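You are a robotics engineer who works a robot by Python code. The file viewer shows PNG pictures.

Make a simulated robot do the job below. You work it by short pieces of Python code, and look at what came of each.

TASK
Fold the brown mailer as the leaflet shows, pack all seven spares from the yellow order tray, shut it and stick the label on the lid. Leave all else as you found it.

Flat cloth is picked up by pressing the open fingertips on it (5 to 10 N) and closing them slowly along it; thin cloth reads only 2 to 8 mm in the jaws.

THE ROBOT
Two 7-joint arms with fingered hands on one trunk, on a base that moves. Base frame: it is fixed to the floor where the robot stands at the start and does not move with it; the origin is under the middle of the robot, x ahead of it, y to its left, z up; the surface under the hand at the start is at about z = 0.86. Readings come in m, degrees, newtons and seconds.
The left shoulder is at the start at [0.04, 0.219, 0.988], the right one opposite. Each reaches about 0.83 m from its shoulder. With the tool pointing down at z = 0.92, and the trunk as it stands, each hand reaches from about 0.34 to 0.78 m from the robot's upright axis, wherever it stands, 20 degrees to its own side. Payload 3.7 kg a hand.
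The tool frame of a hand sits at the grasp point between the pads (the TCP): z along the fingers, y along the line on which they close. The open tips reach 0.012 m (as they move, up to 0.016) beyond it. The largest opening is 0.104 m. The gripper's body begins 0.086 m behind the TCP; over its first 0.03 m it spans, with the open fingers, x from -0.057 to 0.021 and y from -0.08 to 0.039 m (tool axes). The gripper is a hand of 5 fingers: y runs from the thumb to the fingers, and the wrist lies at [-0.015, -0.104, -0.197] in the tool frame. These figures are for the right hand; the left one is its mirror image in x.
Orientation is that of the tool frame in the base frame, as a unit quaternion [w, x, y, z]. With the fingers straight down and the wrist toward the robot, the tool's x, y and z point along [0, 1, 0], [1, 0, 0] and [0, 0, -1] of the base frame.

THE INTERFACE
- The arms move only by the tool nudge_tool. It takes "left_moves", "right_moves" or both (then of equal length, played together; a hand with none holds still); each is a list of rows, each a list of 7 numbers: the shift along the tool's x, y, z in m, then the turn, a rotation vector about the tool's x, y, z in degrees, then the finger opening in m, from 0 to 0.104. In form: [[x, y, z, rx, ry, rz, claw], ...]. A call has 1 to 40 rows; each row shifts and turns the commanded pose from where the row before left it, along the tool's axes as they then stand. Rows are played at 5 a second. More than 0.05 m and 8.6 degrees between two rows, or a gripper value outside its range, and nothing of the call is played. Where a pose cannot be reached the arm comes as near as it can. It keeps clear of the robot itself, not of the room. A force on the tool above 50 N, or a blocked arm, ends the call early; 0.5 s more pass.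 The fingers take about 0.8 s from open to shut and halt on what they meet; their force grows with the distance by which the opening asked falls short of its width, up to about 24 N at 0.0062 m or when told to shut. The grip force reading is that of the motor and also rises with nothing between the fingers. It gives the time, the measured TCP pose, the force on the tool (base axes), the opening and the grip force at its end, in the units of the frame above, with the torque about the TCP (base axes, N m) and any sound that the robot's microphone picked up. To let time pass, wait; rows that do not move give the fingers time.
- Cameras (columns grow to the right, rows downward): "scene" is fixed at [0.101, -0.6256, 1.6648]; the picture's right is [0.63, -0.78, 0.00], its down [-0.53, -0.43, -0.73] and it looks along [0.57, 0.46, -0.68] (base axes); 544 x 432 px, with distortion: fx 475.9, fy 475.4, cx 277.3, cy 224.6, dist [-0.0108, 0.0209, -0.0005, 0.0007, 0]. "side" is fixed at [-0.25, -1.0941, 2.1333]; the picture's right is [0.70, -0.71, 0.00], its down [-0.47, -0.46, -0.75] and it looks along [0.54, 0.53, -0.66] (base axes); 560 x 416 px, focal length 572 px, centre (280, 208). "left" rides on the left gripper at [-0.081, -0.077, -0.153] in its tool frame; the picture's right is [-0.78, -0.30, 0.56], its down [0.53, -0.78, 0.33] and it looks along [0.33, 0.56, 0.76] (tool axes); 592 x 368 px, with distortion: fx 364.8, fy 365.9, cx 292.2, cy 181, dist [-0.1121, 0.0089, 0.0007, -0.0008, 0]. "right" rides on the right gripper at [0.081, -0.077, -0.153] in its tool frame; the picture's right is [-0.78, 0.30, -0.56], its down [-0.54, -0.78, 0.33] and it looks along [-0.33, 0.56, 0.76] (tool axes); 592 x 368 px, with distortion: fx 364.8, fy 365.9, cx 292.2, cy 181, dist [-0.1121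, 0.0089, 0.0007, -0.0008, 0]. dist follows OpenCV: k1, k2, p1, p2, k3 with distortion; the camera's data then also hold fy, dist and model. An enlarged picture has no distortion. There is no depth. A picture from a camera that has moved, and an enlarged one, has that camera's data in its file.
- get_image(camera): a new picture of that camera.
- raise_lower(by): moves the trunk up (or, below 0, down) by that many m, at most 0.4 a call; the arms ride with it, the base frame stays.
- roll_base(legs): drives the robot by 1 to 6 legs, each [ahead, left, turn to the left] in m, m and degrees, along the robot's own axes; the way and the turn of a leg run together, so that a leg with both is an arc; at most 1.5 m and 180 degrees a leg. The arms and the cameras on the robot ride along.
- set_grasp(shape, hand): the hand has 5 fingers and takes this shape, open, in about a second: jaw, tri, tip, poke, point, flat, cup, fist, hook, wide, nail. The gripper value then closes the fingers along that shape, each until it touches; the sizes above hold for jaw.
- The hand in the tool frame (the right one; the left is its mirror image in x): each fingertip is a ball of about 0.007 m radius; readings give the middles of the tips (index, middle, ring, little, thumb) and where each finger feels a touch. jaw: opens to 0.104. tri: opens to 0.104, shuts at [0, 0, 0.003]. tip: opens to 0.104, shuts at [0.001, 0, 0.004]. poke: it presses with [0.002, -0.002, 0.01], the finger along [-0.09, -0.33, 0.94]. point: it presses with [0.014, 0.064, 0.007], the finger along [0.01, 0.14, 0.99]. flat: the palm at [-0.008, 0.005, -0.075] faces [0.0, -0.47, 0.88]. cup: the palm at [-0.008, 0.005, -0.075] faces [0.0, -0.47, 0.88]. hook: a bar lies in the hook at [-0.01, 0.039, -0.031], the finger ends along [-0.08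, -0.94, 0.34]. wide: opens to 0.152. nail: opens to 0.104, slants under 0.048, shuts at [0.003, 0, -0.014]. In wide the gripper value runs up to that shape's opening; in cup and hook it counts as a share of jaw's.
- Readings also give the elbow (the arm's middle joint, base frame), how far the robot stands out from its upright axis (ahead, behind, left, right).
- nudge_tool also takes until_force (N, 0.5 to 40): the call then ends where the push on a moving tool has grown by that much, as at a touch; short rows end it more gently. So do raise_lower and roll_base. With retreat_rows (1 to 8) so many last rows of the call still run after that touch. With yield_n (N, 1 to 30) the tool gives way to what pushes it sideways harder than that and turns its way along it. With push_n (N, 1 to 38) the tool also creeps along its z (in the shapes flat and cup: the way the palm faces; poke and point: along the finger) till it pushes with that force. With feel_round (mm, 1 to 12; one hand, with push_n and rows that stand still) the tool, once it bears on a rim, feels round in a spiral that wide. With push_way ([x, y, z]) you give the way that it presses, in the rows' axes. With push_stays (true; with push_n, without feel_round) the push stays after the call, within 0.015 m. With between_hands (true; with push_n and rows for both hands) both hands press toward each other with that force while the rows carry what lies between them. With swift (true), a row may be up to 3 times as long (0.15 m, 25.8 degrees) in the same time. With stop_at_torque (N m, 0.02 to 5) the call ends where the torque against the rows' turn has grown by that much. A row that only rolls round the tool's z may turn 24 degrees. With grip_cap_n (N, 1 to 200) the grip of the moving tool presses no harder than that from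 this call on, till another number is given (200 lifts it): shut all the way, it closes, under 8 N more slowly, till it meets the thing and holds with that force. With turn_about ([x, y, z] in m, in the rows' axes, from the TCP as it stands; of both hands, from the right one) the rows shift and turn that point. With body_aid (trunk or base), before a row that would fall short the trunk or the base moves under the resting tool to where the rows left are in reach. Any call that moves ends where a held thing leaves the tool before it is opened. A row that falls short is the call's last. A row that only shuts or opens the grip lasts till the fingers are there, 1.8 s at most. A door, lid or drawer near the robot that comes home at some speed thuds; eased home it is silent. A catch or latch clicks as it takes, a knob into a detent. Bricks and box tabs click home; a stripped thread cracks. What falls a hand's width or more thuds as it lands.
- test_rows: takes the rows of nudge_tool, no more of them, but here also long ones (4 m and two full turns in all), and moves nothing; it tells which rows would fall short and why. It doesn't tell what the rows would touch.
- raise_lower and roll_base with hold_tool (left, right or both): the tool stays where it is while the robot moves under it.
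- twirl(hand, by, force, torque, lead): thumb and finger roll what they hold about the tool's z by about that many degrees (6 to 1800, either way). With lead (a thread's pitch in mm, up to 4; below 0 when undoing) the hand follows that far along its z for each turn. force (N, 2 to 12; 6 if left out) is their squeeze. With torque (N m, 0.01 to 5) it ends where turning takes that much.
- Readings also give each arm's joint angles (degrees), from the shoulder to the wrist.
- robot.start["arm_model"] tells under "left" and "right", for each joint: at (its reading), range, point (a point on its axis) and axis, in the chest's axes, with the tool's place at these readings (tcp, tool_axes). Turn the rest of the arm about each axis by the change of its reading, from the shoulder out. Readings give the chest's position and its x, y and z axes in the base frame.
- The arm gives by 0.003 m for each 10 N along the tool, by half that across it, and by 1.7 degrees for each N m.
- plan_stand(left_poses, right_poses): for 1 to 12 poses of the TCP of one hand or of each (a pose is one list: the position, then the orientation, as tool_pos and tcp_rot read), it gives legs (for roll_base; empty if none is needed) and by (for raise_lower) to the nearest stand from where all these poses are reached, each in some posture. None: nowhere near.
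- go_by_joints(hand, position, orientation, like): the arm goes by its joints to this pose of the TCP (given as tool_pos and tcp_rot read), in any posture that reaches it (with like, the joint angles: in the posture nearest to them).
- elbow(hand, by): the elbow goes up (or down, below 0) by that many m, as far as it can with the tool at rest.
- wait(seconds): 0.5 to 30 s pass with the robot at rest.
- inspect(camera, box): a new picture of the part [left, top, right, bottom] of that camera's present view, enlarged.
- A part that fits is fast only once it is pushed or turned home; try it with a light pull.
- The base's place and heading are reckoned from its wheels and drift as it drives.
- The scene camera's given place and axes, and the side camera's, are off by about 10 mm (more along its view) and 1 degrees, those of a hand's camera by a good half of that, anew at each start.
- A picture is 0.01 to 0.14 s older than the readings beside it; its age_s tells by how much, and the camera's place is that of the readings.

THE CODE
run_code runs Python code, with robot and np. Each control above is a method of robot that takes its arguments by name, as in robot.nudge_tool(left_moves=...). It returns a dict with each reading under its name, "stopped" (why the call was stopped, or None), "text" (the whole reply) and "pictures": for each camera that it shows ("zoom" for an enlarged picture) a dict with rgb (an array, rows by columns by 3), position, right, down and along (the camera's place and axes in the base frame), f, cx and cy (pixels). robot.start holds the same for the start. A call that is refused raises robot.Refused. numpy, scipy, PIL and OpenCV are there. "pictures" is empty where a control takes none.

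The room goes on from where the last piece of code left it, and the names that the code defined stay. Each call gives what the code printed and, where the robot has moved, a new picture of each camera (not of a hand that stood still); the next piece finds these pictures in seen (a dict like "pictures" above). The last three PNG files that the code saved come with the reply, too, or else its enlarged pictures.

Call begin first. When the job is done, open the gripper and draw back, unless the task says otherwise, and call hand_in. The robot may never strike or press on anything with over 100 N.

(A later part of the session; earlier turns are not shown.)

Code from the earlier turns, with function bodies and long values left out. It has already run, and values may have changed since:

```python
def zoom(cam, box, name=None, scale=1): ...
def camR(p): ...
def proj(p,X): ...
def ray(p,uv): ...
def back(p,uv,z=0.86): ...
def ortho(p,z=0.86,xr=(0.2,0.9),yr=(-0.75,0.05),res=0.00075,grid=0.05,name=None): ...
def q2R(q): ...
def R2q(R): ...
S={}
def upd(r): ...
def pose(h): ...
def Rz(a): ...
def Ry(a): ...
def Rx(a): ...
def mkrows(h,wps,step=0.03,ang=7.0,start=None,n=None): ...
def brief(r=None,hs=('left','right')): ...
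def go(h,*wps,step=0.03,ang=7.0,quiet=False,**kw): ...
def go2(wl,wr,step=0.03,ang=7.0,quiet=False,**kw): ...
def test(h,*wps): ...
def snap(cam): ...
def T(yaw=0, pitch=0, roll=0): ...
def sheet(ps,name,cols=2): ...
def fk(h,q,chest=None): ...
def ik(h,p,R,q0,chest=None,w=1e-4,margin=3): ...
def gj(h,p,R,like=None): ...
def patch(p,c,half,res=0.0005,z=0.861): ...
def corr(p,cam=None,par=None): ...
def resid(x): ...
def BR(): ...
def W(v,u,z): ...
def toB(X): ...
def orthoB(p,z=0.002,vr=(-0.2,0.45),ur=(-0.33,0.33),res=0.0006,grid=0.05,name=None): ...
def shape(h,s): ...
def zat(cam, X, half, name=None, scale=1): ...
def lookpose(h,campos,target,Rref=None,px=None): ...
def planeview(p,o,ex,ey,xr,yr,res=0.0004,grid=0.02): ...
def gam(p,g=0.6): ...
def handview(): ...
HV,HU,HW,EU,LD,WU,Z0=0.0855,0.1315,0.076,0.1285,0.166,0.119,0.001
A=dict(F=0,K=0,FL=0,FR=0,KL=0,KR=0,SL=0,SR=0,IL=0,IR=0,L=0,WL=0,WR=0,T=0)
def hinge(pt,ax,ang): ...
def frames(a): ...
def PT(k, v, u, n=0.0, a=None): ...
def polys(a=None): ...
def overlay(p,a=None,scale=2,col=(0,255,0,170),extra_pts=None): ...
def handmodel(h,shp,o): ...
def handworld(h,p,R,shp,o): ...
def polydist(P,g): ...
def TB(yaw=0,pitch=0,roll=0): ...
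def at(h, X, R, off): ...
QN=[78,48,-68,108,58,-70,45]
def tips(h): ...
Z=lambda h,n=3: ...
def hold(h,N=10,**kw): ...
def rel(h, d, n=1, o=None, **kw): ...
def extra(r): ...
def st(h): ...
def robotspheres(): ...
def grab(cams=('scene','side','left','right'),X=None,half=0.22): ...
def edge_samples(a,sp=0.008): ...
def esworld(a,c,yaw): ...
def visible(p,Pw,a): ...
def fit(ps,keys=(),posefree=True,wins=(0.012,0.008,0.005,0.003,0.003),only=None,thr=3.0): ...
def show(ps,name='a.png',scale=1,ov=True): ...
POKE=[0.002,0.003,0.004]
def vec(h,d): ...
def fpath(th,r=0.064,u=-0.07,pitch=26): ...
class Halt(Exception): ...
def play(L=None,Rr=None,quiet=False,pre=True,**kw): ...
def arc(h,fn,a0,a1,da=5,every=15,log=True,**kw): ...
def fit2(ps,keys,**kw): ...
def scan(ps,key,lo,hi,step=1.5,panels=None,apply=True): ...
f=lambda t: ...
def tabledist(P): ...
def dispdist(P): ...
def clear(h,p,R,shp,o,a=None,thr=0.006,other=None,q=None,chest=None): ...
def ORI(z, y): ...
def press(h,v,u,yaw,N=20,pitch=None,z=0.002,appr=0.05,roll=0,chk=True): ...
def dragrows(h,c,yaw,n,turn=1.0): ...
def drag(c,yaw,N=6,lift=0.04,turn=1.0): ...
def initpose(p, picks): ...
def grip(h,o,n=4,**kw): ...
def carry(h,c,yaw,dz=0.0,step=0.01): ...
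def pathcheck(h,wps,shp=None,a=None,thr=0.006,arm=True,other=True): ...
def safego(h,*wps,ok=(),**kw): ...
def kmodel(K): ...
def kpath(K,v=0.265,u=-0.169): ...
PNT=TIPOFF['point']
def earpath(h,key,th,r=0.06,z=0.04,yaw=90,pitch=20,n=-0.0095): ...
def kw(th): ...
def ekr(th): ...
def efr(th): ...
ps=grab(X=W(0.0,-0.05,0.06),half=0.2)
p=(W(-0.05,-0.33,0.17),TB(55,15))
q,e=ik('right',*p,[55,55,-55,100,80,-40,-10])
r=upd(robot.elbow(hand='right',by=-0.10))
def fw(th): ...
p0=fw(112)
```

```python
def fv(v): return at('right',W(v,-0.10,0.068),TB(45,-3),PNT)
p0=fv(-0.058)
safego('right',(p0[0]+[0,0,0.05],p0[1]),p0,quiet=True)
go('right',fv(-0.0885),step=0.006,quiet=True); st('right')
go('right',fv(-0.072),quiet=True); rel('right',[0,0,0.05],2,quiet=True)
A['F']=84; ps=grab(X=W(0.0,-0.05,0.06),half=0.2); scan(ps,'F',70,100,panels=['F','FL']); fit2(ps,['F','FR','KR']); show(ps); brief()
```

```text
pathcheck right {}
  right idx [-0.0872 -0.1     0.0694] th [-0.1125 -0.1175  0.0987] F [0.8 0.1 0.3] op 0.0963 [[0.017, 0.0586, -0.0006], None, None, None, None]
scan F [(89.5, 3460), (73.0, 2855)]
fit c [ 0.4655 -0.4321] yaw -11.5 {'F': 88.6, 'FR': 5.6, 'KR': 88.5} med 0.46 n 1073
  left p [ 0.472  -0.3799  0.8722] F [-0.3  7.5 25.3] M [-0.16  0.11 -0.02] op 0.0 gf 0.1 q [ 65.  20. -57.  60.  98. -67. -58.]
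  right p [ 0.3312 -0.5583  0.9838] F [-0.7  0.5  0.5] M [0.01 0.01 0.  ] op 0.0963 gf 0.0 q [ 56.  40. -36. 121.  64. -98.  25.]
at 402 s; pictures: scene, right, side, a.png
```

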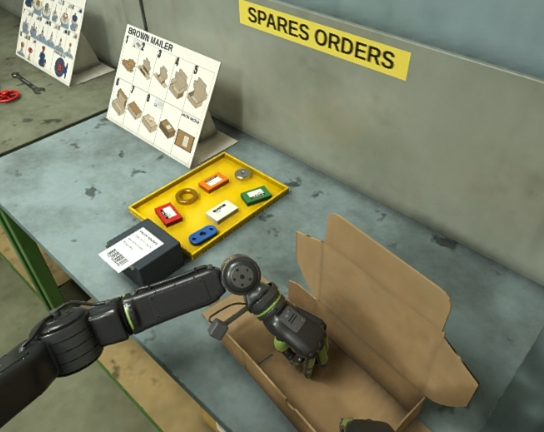

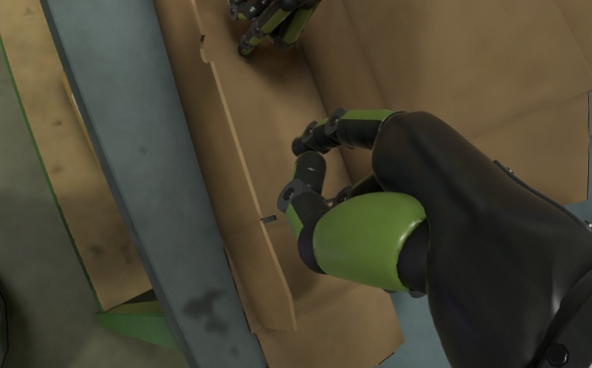

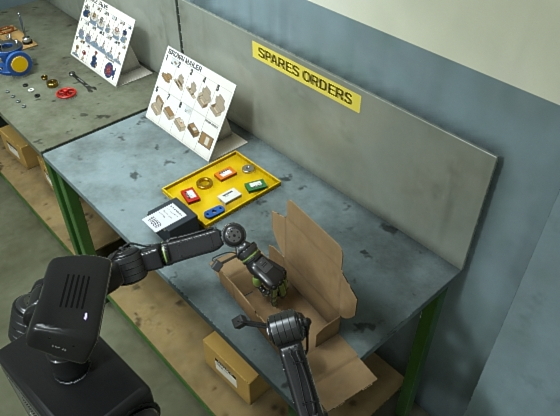

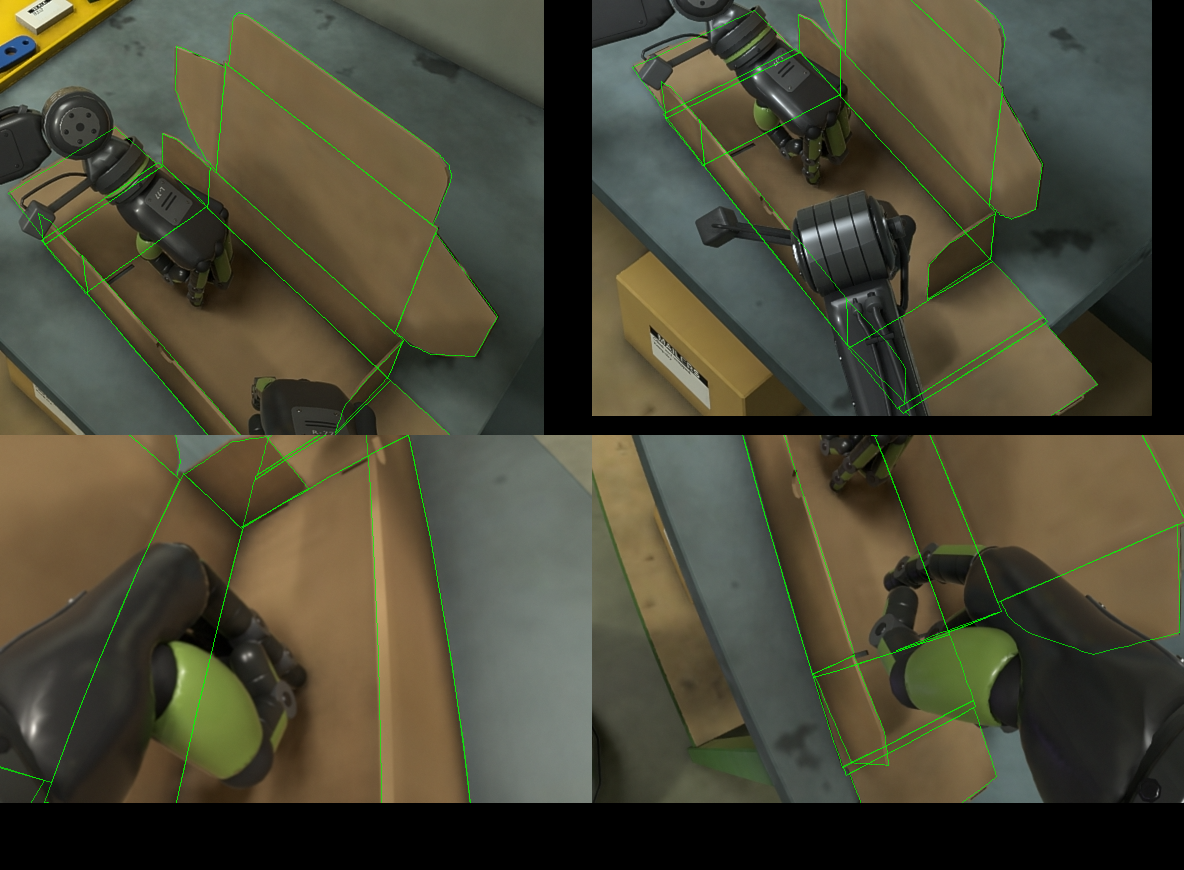

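```python
A['F']=88
def efr(th): return earpath('right','FR',th,r=0.066,z=0.015,yaw=float(np.interp(th,[0,132],[45,80])),pitch=14)
for th in(0,30,60,100,136): print(clear('right',*efr(th),'point',0,{'FR':th},thr=0.008,other=('left',*pose('left'),'poke',0)))
p0=efr(-8)
safego('right',(p0[0]+BR()@[-0.01,0,0.10],p0[1]),p0,quiet=True); brief(hs=['right'])
arc('right',efr,-8,62,da=5,every=20,until_force=4)
A['FR']=62; ps=grab(X=W(0.0,-0.05,0.06),half=0.2); fit2(ps,['F','FR','KR']); show(ps)
```

```text
{'index-FR': 1.0, 'hands index/f0': 239.0}
{'index-FR': 1.1, 'index-SR': 6.6, 'hands index/f0': 222.0}
{'index-FR': 1.2, 'index-SR': 7.9, 'hands index/f0': 195.0}
{'index-FR': 1.5, 'hands index/f0': 150.0}
{'index-FR': 1.7, 'f1-KR': 6.5, 'hands index/f0': 117.0}
pathcheck right {}
  right p [ 0.284  -0.6475  0.8627] F [ 0.  -0.2  0. ] M [ 0.03  0.   -0.02] op 0.0001 gf 0.1 q [ -8.  62.  -2. 132.  58. -50.   7.]
  12  right idx [-0.0804 -0.1923  0.0181] th [-0.1093 -0.2181  0.0362] F [-0.5  0.2  0.2] op 0.0961 [[0.0101, 0.0687, 0.0043], None, None, None, None]
  32  right idx [-0.0587 -0.1883  0.0157] th [-0.0845 -0.2151  0.0347] F [-1.1 -0.2 -0.3] op 0.0961 [[0.0109, 0.0689, 0.0043], None, None, None, None]
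  52  right idx [-0.0383 -0.1735  0.0183] th [-0.062  -0.2046  0.0358] F [-0.4 -1.1 -0.4] op 0.0 [[0.0101, 0.0716, 0.0051], None, None, None, None]
  62  right idx [-0.0338 -0.1664  0.0169] th [-0.0547 -0.1964  0.0358] F [-1.  -0.3 -0.5] op 0.096 [[0.0106, 0.0683, 0.0045], None, None, None, None]
fit c [ 0.4658 -0.4313] yaw -11.5 {'F': 94.6, 'FR': 60.9, 'KR': 87.5} med 0.45 n 1161
at 411 s; pictures: scene, right, side, a.png
```

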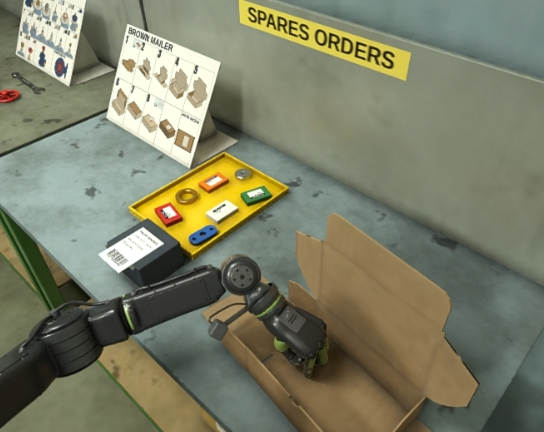

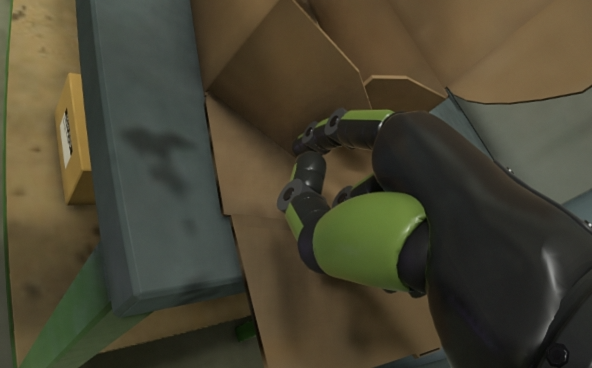

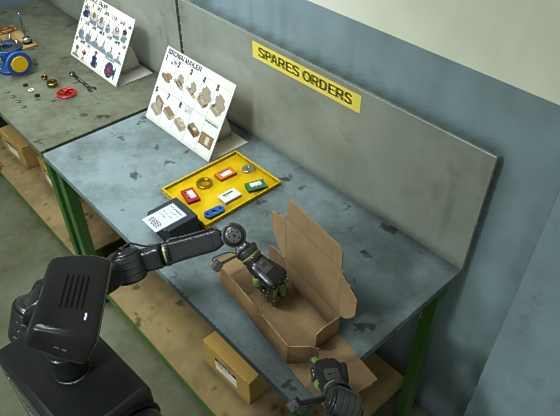

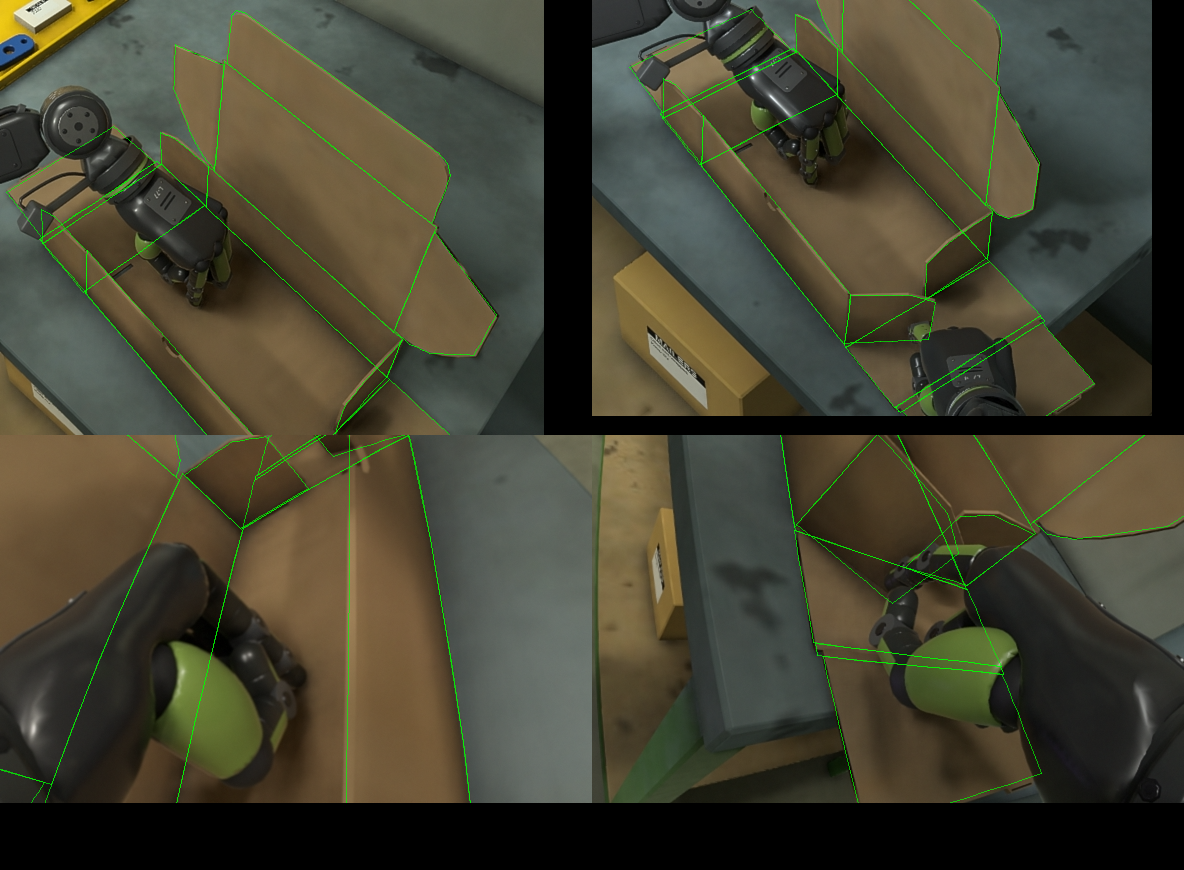

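```python
A['F']=91
def efr(th): return earpath('right','FR',th,r=0.064,z=float(np.interp(th,[62,100],[0.015,0.025])),yaw=float(np.interp(th,[0,132],[45,80])),pitch=14)
arc('right',efr,62,136,da=5,every=25,until_force=4)
A['FR']=136; ps=grab(X=W(0.0,-0.05,0.06),half=0.2); scan(ps,'FR',115,150)
arc('right',efr,136,82,da=7,log=False)
rel('right',[0,-0.025,0.0],2,quiet=True)
A['FR']=95; ps=grab(X=W(0.0,-0.05,0.06),half=0.18); scan(ps,'FR',75,125); fit2(ps,['K','F','KR','FR']); show(ps)
```

```text
87  right idx [-0.0199 -0.1398  0.0241] th [-0.0387 -0.1732  0.043 ] F [ 0.1 -1.   0. ] op 0.096 [[0.0193, 0.0685, 0.0044], None, None, None, None]
 112  right idx [-0.0192 -0.1121  0.0267] th [-0.0339 -0.1452  0.0442] F [ 0.7 -0.4  1. ] op 0.096 [[0.0181, 0.067, 0.0057], None, None, None, None]
 136  right idx [-0.0316 -0.0897  0.026 ] th [-0.0431 -0.1241  0.0454] F [ 0.9 -0.3  0.6] op 0.096 [[0.0178, 0.0653, 0.0054], None, None, None, None]
scan FR [(133.0, 1078), (118.0, 485)]
scan FR [(88.5, 908), (79.5, 450), (106.5, 353)]
fit c [ 0.4657 -0.4313] yaw -11.6 {'K': 91.0, 'F': 93.7, 'KR': 87.4, 'FR': 89.8} med 0.45 n 1176
at 420 s; pictures: scene, right, side, a.png
```

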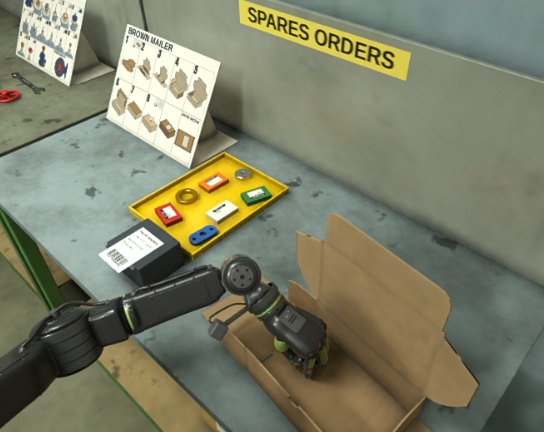

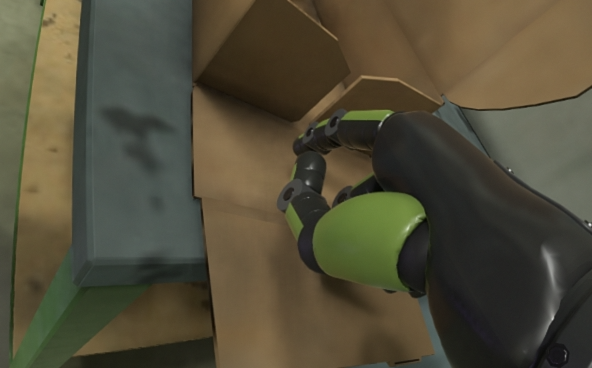

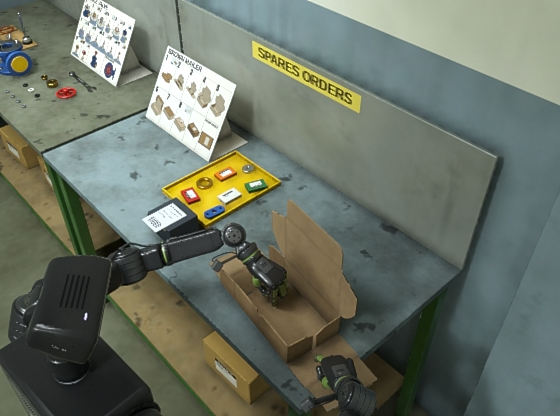

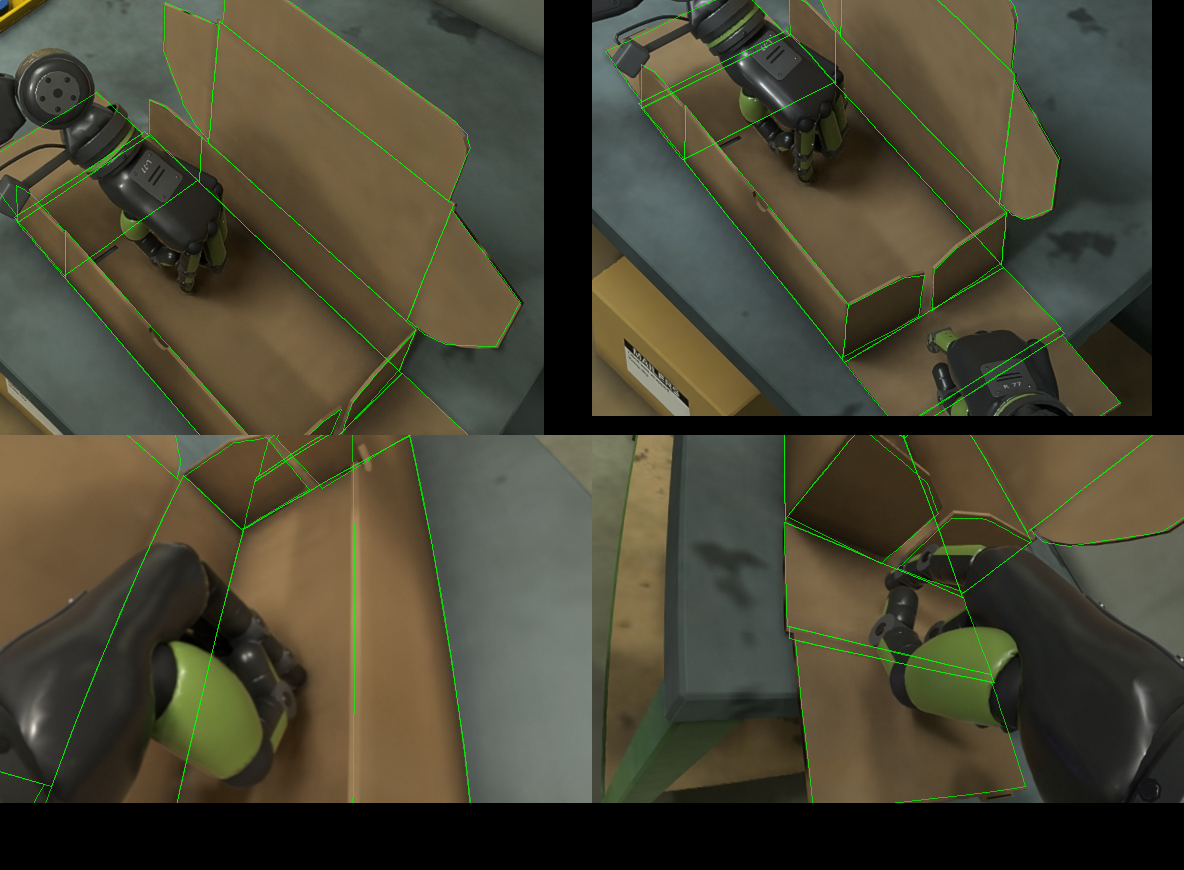

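```python
A['F']=92
def efr(th): return earpath('right','FR',th,r=0.062,z=0.025,yaw=float(np.interp(th,[0,132,145],[45,80,88])),pitch=14)
def ekr(th): return earpath('right','KR',th,r=0.062,z=0.03,yaw=float(np.interp(th,[30,132,145],[88,50,45])),pitch=14)
print(clear('right',*efr(145),'point',0,{'FR':142},thr=0.008),clear('right',*ekr(140),'point',0,{'KR':142,'FR':96},thr=0.008))
go('right',efr(82),quiet=True); arc('right',efr,82,145,da=7,every=70,until_force=5); arc('right',efr,145,84,da=7,log=False)
go('right',(pose('right')[0]+BR()@[0,-0.01,0],None),ekr(76),quiet=True)
arc('right',ekr,76,140,da=7,every=70,until_force=5); arc('right',ekr,140,84,da=7,log=False)
rel('right',[0,-0.04,0.02],2,quiet=True)
A['FR']=A['KR']=95; ps=grab(X=W(0.0,-0.05,0.06),half=0.18); scan(ps,'FR',75,125); scan(ps,'KR',75,125); fit2(ps,['K','F','KR','FR']); show(ps); brief()
```

```text
{'index-FR': -1.6, 'f1-KR': -1.7, 'f2-KR': 0.1} {'thumb-FR': 3.0, 'index-KR': 3.3}
 145  right idx [-0.0339 -0.0821  0.0302] th [-0.0417 -0.1183  0.0482] F [ 1.5 -3.5  0. ] op 0.0959 [[0.0179, 0.0669, 0.0061], None, None, None, None]
touch
 140  right idx [ 0.0371 -0.0886  0.0326] th [ 0.0078 -0.1111  0.0515] F [-1.2 -2.5  0.1] op 0.0959 [[0.0082, 0.0681, 0.0057], None, None, None, None]
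scan FR [(100.5, 947), (85.5, 235), (76.5, 140)]
scan KR [(99.0, 1222), (84.0, 436)]
fit c [ 0.4656 -0.4323] yaw -11.6 {'K': 88.9, 'F': 90.7, 'KR': 99.9, 'FR': 100.9} med 0.3 n 1193
  left p [ 0.472  -0.3804  0.8722] F [ 0.1  7.  25.5] M [-0.18  0.07 -0.03] op 0.0 gf 0.0 q [ 65.  20. -57.  60.  98. -67. -58.]
  right p [ 0.4319 -0.6746  0.8964] F [-0.2  0.6  0.5] M [0.01 0.   0.03] op 0.096 gf 0.0 q [ 40.  48. -24.  87.  90. -70. -42.]
at 438 s; pictures: scene, right, side, a.png
```

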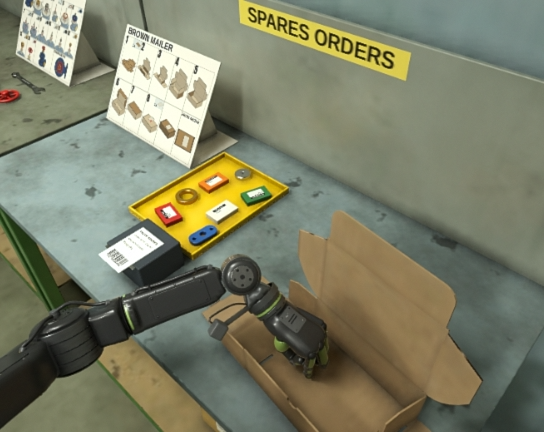

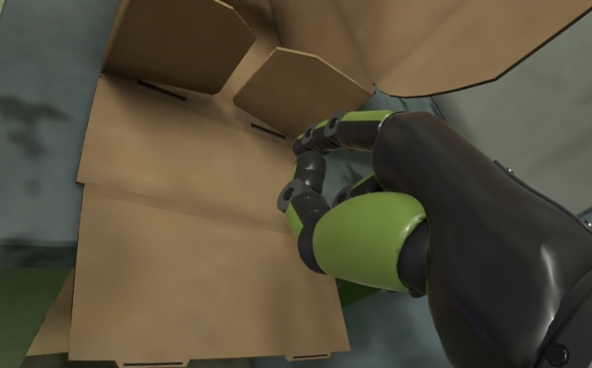

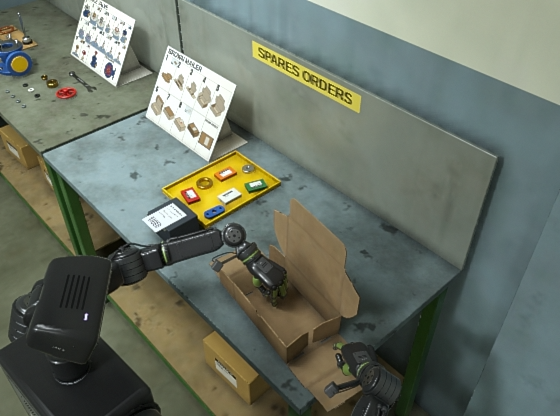

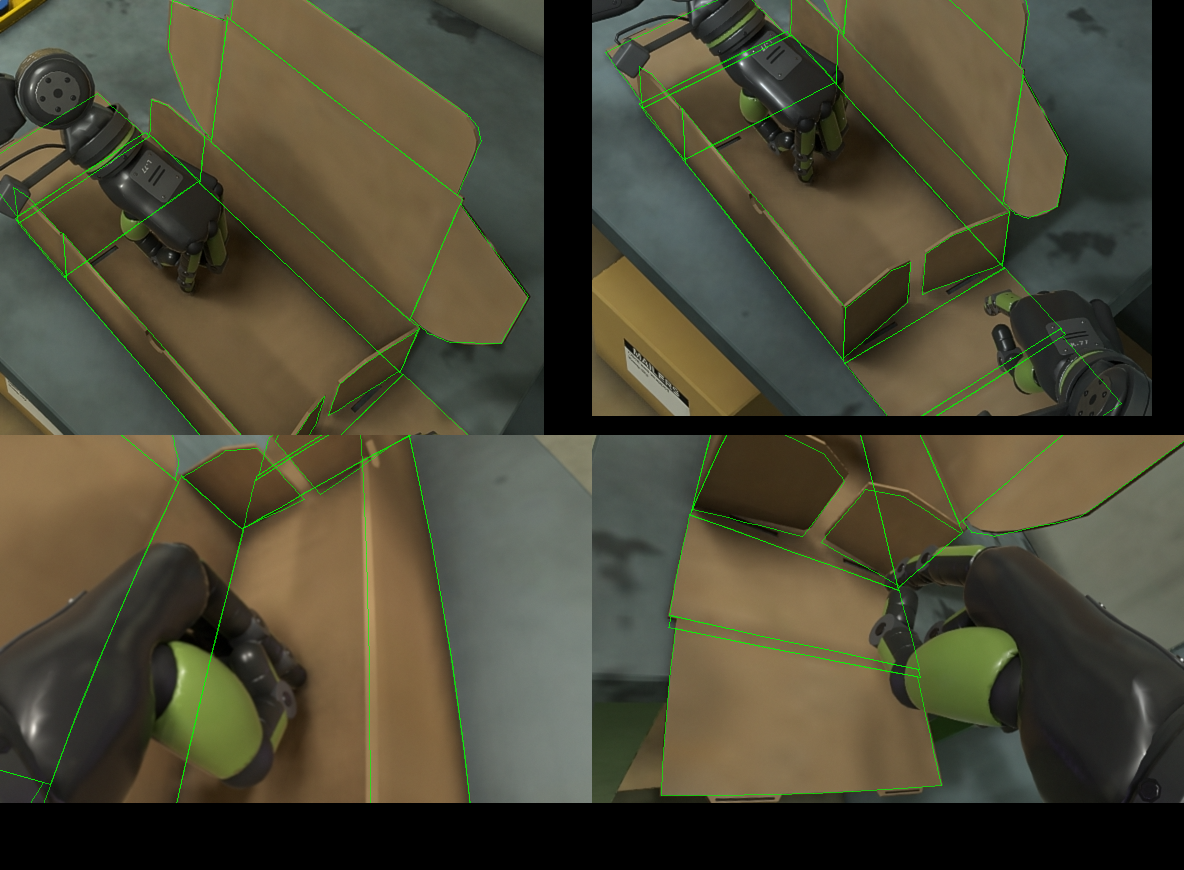

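```python
safego('left',(pose('left')[0]+[0,0,0.11],None),(W(-0.02,0.22,0.15),TB(-50,12)),ok=('index-base','index-table'),quiet=True)
safego('right',(pose('right')[0]+BR()@[-0.03,-0.02,0.10],None),(W(-0.08,-0.26,0.16),TB(50,12)),quiet=True)
shape('left','point'); shape('right','poke')
def efl(th): return earpath('left','FL',th,r=0.065,z=float(np.interp(th,[62,100],[0.015,0.025])),yaw=float(np.interp(th,[0,132,145],[40,75,80])),pitch=14)
def ekl(th): return earpath('left','KL',th,r=0.066,z=float(np.interp(th,[62,100],[0.02,0.03])),yaw=float(np.interp(th,[10,132,145],[78,48,45])),pitch=14)
for ch in([-0.03,-0.30,1.135],[0.0,-0.28,1.135]):
  print(ch)
  for nm,f_ in(('FL',efl),('KL',ekl)):
    q=[60,40,-50,90,70,-50,0]
    for th in(-9,0,30,60,100,140):
        p=f_(th); q,e=ik('left',*p,q,chest=ch); print(nm,th,q.round(0),round(e,4),clear('left',*p,'point',0,{nm:max(th,0)},q=q,chest=ch,thr=0.008))
  p=at('right',W(0.0,0.0,0.009),TB(62,10),POKE); q,e=ik('right',*p,QN,chest=ch); print(q.round(0),e,clear('right',*p,'poke',0,q=q,chest=ch,thr=0.015))
```

```text
pathcheck left {}
pathcheck right {}
left point 0.0 [[-0.0138, 0.0646, -0.001], [0.0105, -0.0084, -0.0521], [0.0253, -0.0102, -0.0589], [0.0382, -0.0105, -0.0597], [-0.02, 0.0336, -0.0269]]
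right poke 0.0 [[0.0013, 0.0058, 0.0047], [-0.0094, -0.0028, -0.0436], [-0.025, -0.0068, -0.0509], [-0.0386, -0.0087, -0.0569], [0.0106, 0.0026, -0.0393]]
[-0.03, -0.3, 1.135]
FL -9 [ 39.  62. -54. 127.  60. -44.   8.] 0.0 {}
FL 0 [ 41.  61. -55. 125.  61. -44.   7.] 0.0 {'index-FL': 1.0}
FL 30 [ 46.  54. -54. 113.  77. -47. -14.] 0.0 {'index-FL': 1.1, 'index-SL': 6.5}
FL 60 [ 50.  45. -55. 101.  86. -52. -29.] 0.0 {'index-FL': 1.3, 'index-SL': 6.2}
FL 100 [ 55.  35. -56.  90.  92. -60. -40.] 0.0 {'index-FL': 1.5}
FL 140 [ 58.  28. -57.  84.  97. -66. -50.] 0.0 {'index-FL': 1.7}
KL -9 [ 78.   4. -39.   8.  90. -82. -95.] 0.0158 {'index-KL': 7.4}
KL 0 [ 78.   4. -40.   8.  91. -84. -95.] 0.0096 {'index-KL': -1.9}
KL 30 [ 78.   4. -39.   5.  91. -87. -93.] 0.0246 {'index-KL': 1.8}
KL 60 [ 77.   3. -36.   5.  89. -88. -87.] 0.0634 {'index-KL': 1.7}
KL 100 [ 41.  18. -27.  91.  65. -77. -33.] 0.0 {'index-KL': 1.4}
KL 140 [ 39.  12. -30.  95.  50. -74. -19.] 0.0 {'index-KL': 1.2}
[ 63.  55. -72. 108.  74. -43.   0.] 4.564188911810616e-06 {'index-base': -0.5, 'index-table': 1.5}
[0.0, -0.28, 1.135]
FL -9 [ 35.  60. -53. 134.  51. -47.  16.] 0.0 {}
FL 0 [ 37.  59. -53. 132.  53. -47.  14.] 0.0 {'index-FL': 1.0}
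FL 30 [ 43.  54. -54. 120.  70. -47.  -6.] 0.0 {'index-FL': 1.1, 'index-SL': 6.5}
FL 60 [ 48.  46. -55. 108.  80. -51. -21.] 0.0 {'index-FL': 1.3, 'index-SL': 6.2}
FL 100 [ 53.  36. -56.  98.  87. -58. -33.] 0.0 {'index-FL': 1.5}
FL 140 [ 55.  28. -58.  92.  92. -64. -43.] 0.0 {'index-FL': 1.7}
KL -9 [ 72.   7. -40.  24.  91. -83. -85.] 0.0 {'index-KL': 7.4}
KL 0 [ 68.  11. -40.  34.  91. -83. -80.] 0.0 {'index-KL': -1.9}
KL 30 [ 57.  21. -39.  62.  89. -79. -63.] 0.0 {'index-KL': 1.8, 'arm-disp': 6.2}
KL 60 [ 49.  26. -38.  82.  83. -72. -46.] 0.0 {'index-KL': 1.7, 'arm-disp': -1.8}
KL 100 [ 43.  25. -39.  98.  68. -68. -24.] 0.0 {'index-KL': 1.4, 'arm-disp': 5.1}
KL 140 [ 42.  18. -41. 102.  51. -68.  -7.] 0.0 {'index-KL': 1.2}
[ 62.  62. -73. 115.  74. -41.   1.] 4.818543762873566e-06 {'index-base': -0.5, 'index-table': 1.5}
at 447 s; pictures: scene, right, left, side
```

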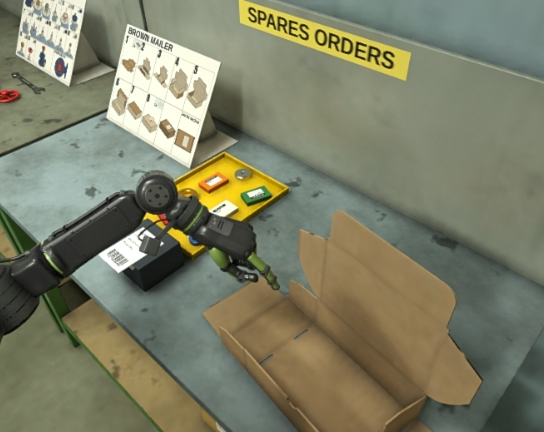

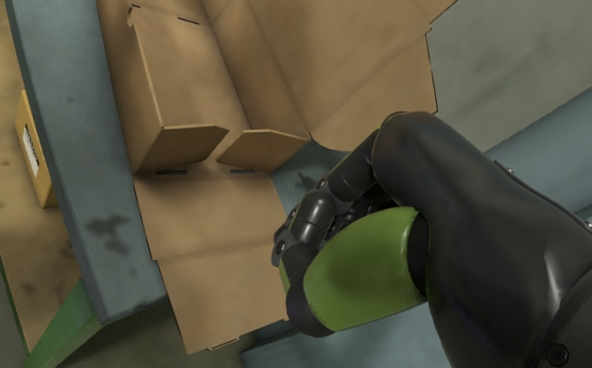

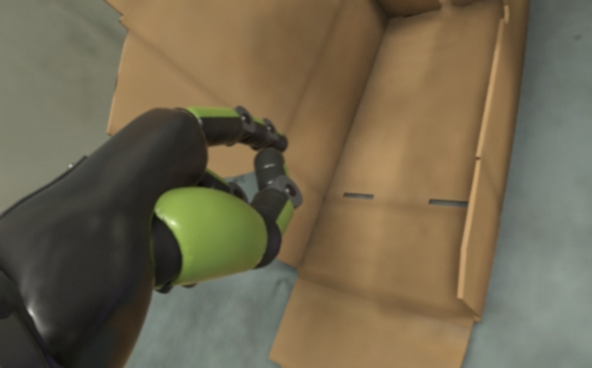

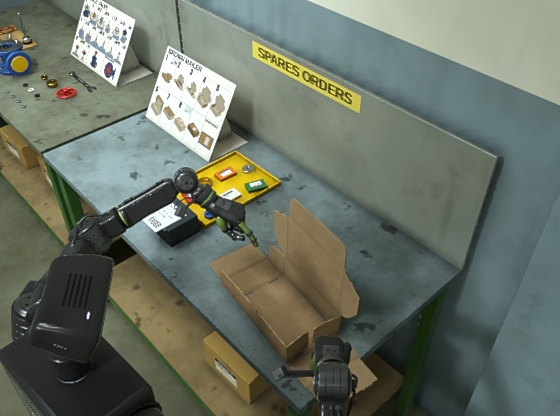

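```python
ps=grab(X=W(0.0,0.05,0.06),half=0.2); fit2(ps,['K','F','KL','FL','L'])
def armcheck(h):
    c=clear(h,*pose(h),S[h+'_shape'],S[h+'_opening'],q=S[h+'_joint angles'],thr=0.02)
    c={k:v for k,v in c.items() if k.startswith(('arm','wrist','cam'))}
    if c: print('  near:',c)
    return c
q=S['left_joint angles']
for th in(-9,30,60,100,140):
    p=efl(th); q,e=ik('left',*p,q); print(th,q.round(0),round(e,4),clear('left',*p,'point',0,{'FL':max(th,0)},q=q,thr=0.008))
p=at('right',W(0.0,0.0,0.14),TB(62,10),POKE); safego('right',p,quiet=True)
press('right',0.0,0.0,62,20,pitch=10,appr=0.03)
p0=efl(-9)
safego('left',(p0[0]+BR()@[-0.01,0,0.11],p0[1]),p0,quiet=True); brief(); armcheck('left')
arc('left',efl,-9,66,da=5,every=25,until_force=4)
A['FL']=66; ps=grab(X=W(0.0,0.05,0.06),half=0.2); fit2(ps,['F','FL']); show(ps)
```

```text
fit c [ 0.465  -0.4318] yaw -11.7 {'K': 87.6, 'F': 90.9, 'KL': 1.2, 'FL': -1.7, 'L': 0.7} med 0.53 n 1732
-9 [ 47.  67. -55. 104.  97. -41. -31.] 0.0 {}
30 [ 53.  56. -54.  87. 104. -53. -47.] 0.0 {'index-FL': 1.1, 'index-SL': 6.4}
60 [ 58.  46. -54.  73. 107. -62. -57.] 0.0 {'index-FL': 1.3, 'index-SL': 5.9, 'index-table': 7.9}
100 [ 64.  35. -56.  61. 108. -71. -66.] 0.0 {'index-FL': 1.5}
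140 [ 66.  29. -57.  56. 110. -78. -74.] 0.0 {'index-FL': 1.7}
pathcheck right {}
  right idx [-0.0019 -0.0071  0.0102] th [-0.0099 -0.0135  0.0526] F [-1. -1. 19.] op 0.0 [[0.0065, 0.0001, 0.0092], None, None, None, None]
pathcheck left {}
  left p [ 0.3782 -0.1682  0.8628] F [-0.2  0.  -0.9] M [0. 0. 0.] op 0.0 gf 0.0 q [ 44.  65. -50. 102.  96. -44. -32.]
  right p [ 0.4638 -0.4395  0.8726] F [-4.4 -4.9 21.9] M [0.11 0.08 0.03] op 0.0 gf 0.1 q [ 52.  23. -47.  86.  57. -62.  -7.]
  16  left idx [-0.0759  0.1943  0.0198] th [-0.1054  0.2158  0.0382] F [-0.7  0.6  0.2] op 0.0957 [[-0.0095, 0.069, 0.0049], None, None, None, None]
  41  left idx [-0.0494  0.1852  0.0177] th [-0.0752  0.2111  0.0374] F [-0.7  0.4  0.2] op 0.0957 [[-0.0107, 0.0689, 0.0052], None, None, None, None]
  66  left idx [-0.0288  0.1652  0.0167] th [-0.0516  0.1939  0.0377] F [-0.5  1.  -0.5] op 0.0 [[-0.011, 0.0689, 0.0057], None, None, None, None]
fit c [ 0.4666 -0.4305] yaw -11.8 {'F': 94.4, 'FL': 65.3} med 0.57 n 1063
at 464 s; pictures: scene, right, left, side, a.png
```

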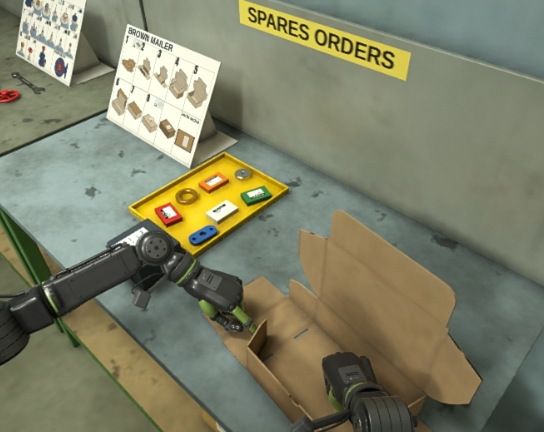

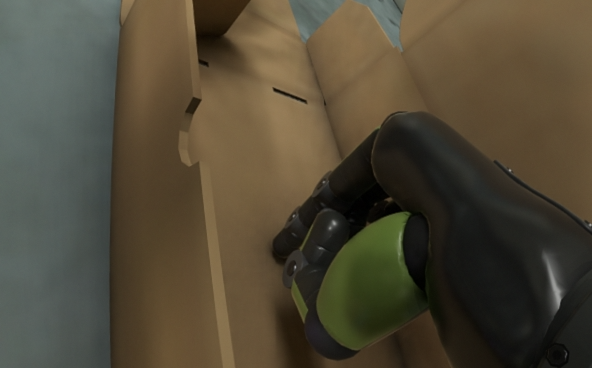

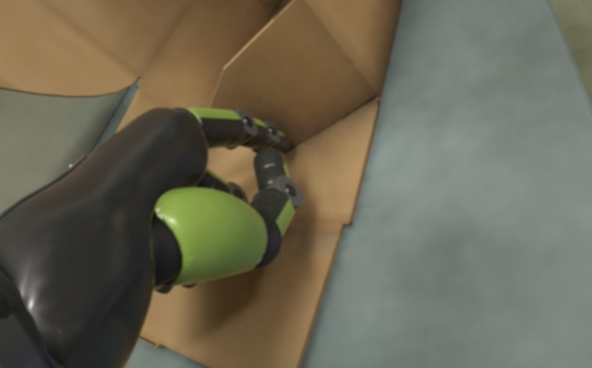

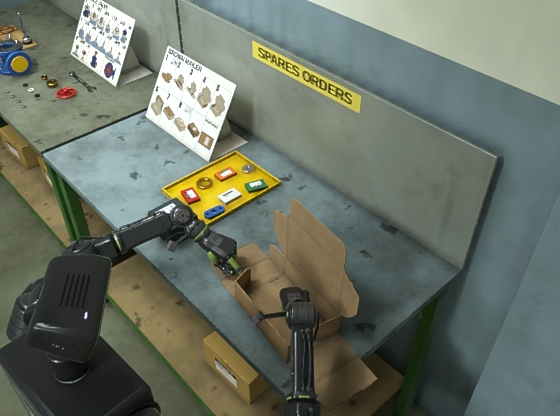

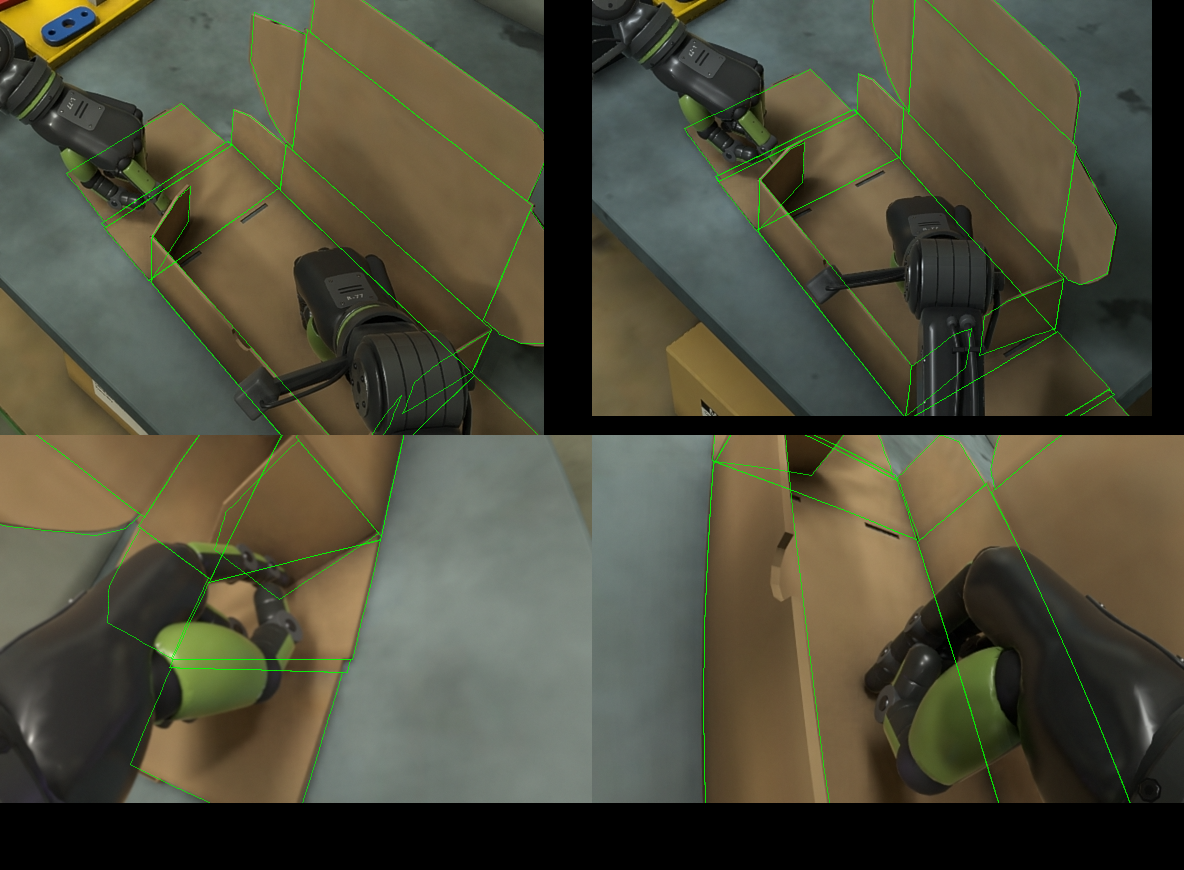

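```python
A['F']=92
arc('left',efl,66,141,da=5,every=25,until_force=4); armcheck('left')
arc('left',efl,141,84,da=7,log=False)
rel('left',[0,0.03,0.02],2,quiet=True)
A['FL']=95; ps=grab(X=W(0.0,0.05,0.06),half=0.2); scan(ps,'FL',75,125); fit2(ps,['F','FL','K']); 
safego('left',(pose('left')[0]+BR()@[0,0.0,0.10],None),quiet=True)
rel('right',[-0.01,0,0.13],4,quiet=True); rel('right',[-0.10,-0.14,0.0],5,quiet=True); rel('left',[-0.08,0.0,0.03],3,quiet=True)
brief(); show(ps)
```

```text
91  left idx [-0.0181  0.1333  0.0262] th [-0.0379  0.165   0.0453] F [0.6 1.1 0.1] op 0.0 [[-0.0186, 0.0688, 0.0048], None, None, None, None]
 116  left idx [-0.0215  0.1054  0.0274] th [-0.0373  0.1393  0.0463] F [0.7 0.1 0.3] op 0.0 [[-0.0184, 0.0688, 0.0048], None, None, None, None]
 141  left idx [-0.0341  0.0817  0.027 ] th [-0.0467  0.1152  0.0455] F [ 0.9  1.5 -0.1] op 0.0961 [[-0.018, 0.0667, 0.0055], None, None, None, None]
scan FL [(99.0, 1456), (123.0, 682), (87.0, 502)]
fit c [ 0.4669 -0.4307] yaw -11.8 {'F': 93.1, 'FL': 98.2, 'K': 87.8} med 0.55 n 1142
pathcheck left {}
  left p [ 0.3994 -0.1768  1.0159] F [-0.6 -0.1  1.2] M [-0.01 -0.03  0.02] op 0.0962 gf 0.0 q [ 67.  54. -46.  85. 112. -79. -48.]
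  right p [ 0.3307 -0.5539  0.9878] F [ 1.  -0.3  0.1] M [-0.01  0.    0.  ] op 0.0 gf 0.0 q [ 47.  49. -30. 123.  73. -78.   5.]
at 483 s; pictures: scene, right, left, side, a.png
```

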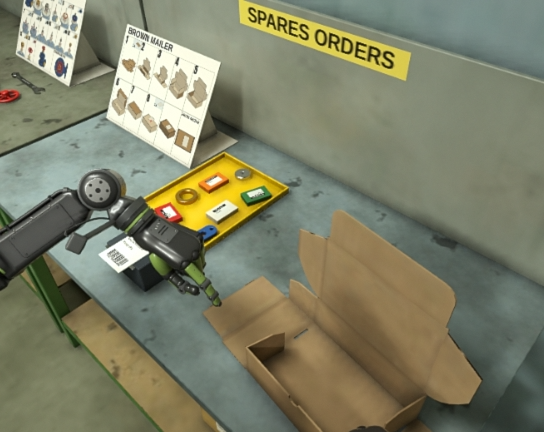

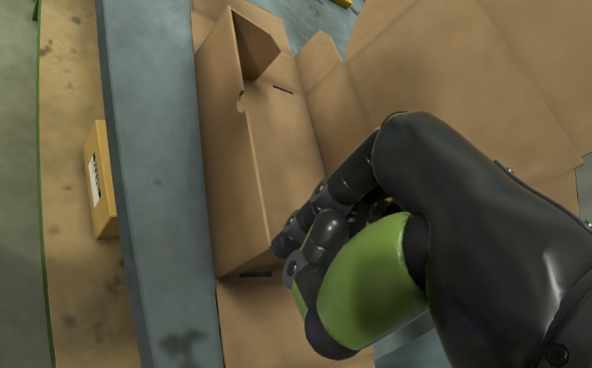

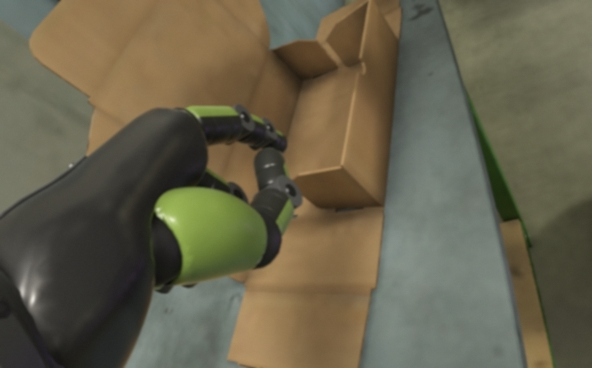

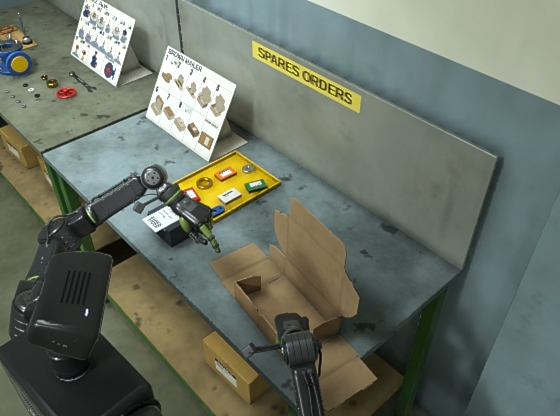

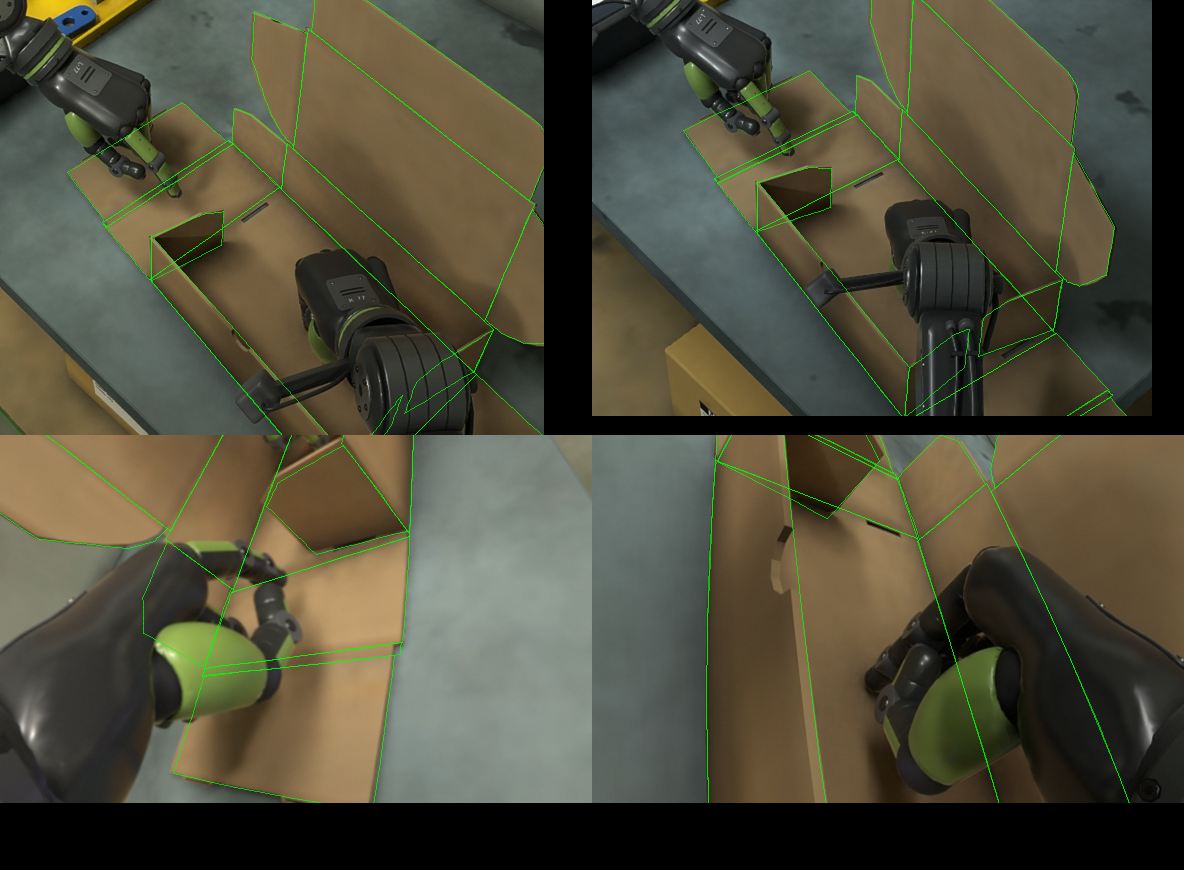

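```python
go2([([0.30,-0.17,1.04],None)],[([0.28,-0.66,1.02],None)],quiet=True)
r=upd(robot.roll_base(legs=[[0.105,0.125,0]])); print(r['stopped'],S['robot x, y, heading'],S['chest position']); brief(); print(S['left_elbow'])
ps=grab(X=W(0.0,0.05,0.06),half=0.2); fit2(ps[:2],['F','FL','K']); fit2(ps[2:],[]); show(ps)
q=S['left_joint angles']
for th in(-9,0,30,60,100,140):
    p=ekl(th); q,e=ik('left',*p,q); print(th,q.round(0),round(e,4),clear('left',*p,'point',0,{'KL':max(th,0)},q=q,thr=0.012))
```

```text
None [-0.0113, -0.2875, 0.1] [-0.0077, -0.2877, 1.1355]
  left p [ 0.4037 -0.0456  1.0423] F [-0.6 -0.7  1.1] M [-0.03  0.    0.01] op 0.0962 gf 0.1 q [ 63.  71. -42. 107. 121. -74. -40.]
  right p [ 0.3832 -0.5349  1.019 ] F [-0.1  0.4  0.4] M [-0.04 -0.01 -0.02] op 0.0 gf 0.0 q [ 31.  72.  -8. 126.  97. -72.  -8.]
[0.1375, 0.2238, 1.0949]
fit c [ 0.4674 -0.43  ] yaw -11.7 {'F': 93.0, 'FL': 99.5, 'K': 87.8} med 0.41 n 855
fit c [ 0.4663 -0.4308] yaw -11.7 {} med 0.63 n 861
-9 [ 78.   4. -57.   8. 108. -83. -94.] 0.0022 {'index-KL': 6.8, 'thumb-KL': 11.2}
0 [ 74.  11. -57.  24. 108. -81. -86.] 0.0 {'index-KL': -2.3, 'thumb-KL': 11.7}
30 [ 65.  26. -57.  58. 106. -71. -67.] 0.0 {'index-KL': 1.8}
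60 [ 60.  34. -59.  79.  99. -60. -49.] 0.0 {'index-KL': 1.7}
100 [ 57.  35. -60.  96.  81. -53. -21.] 0.0 {'index-KL': 1.4}
140 [ 55.  29. -60. 100.  60. -54.   1.] 0.0 {'thumb-FL': 1.7, 'index-KL': 1.2}
at 486 s; pictures: scene, right, left, side, a.png
```

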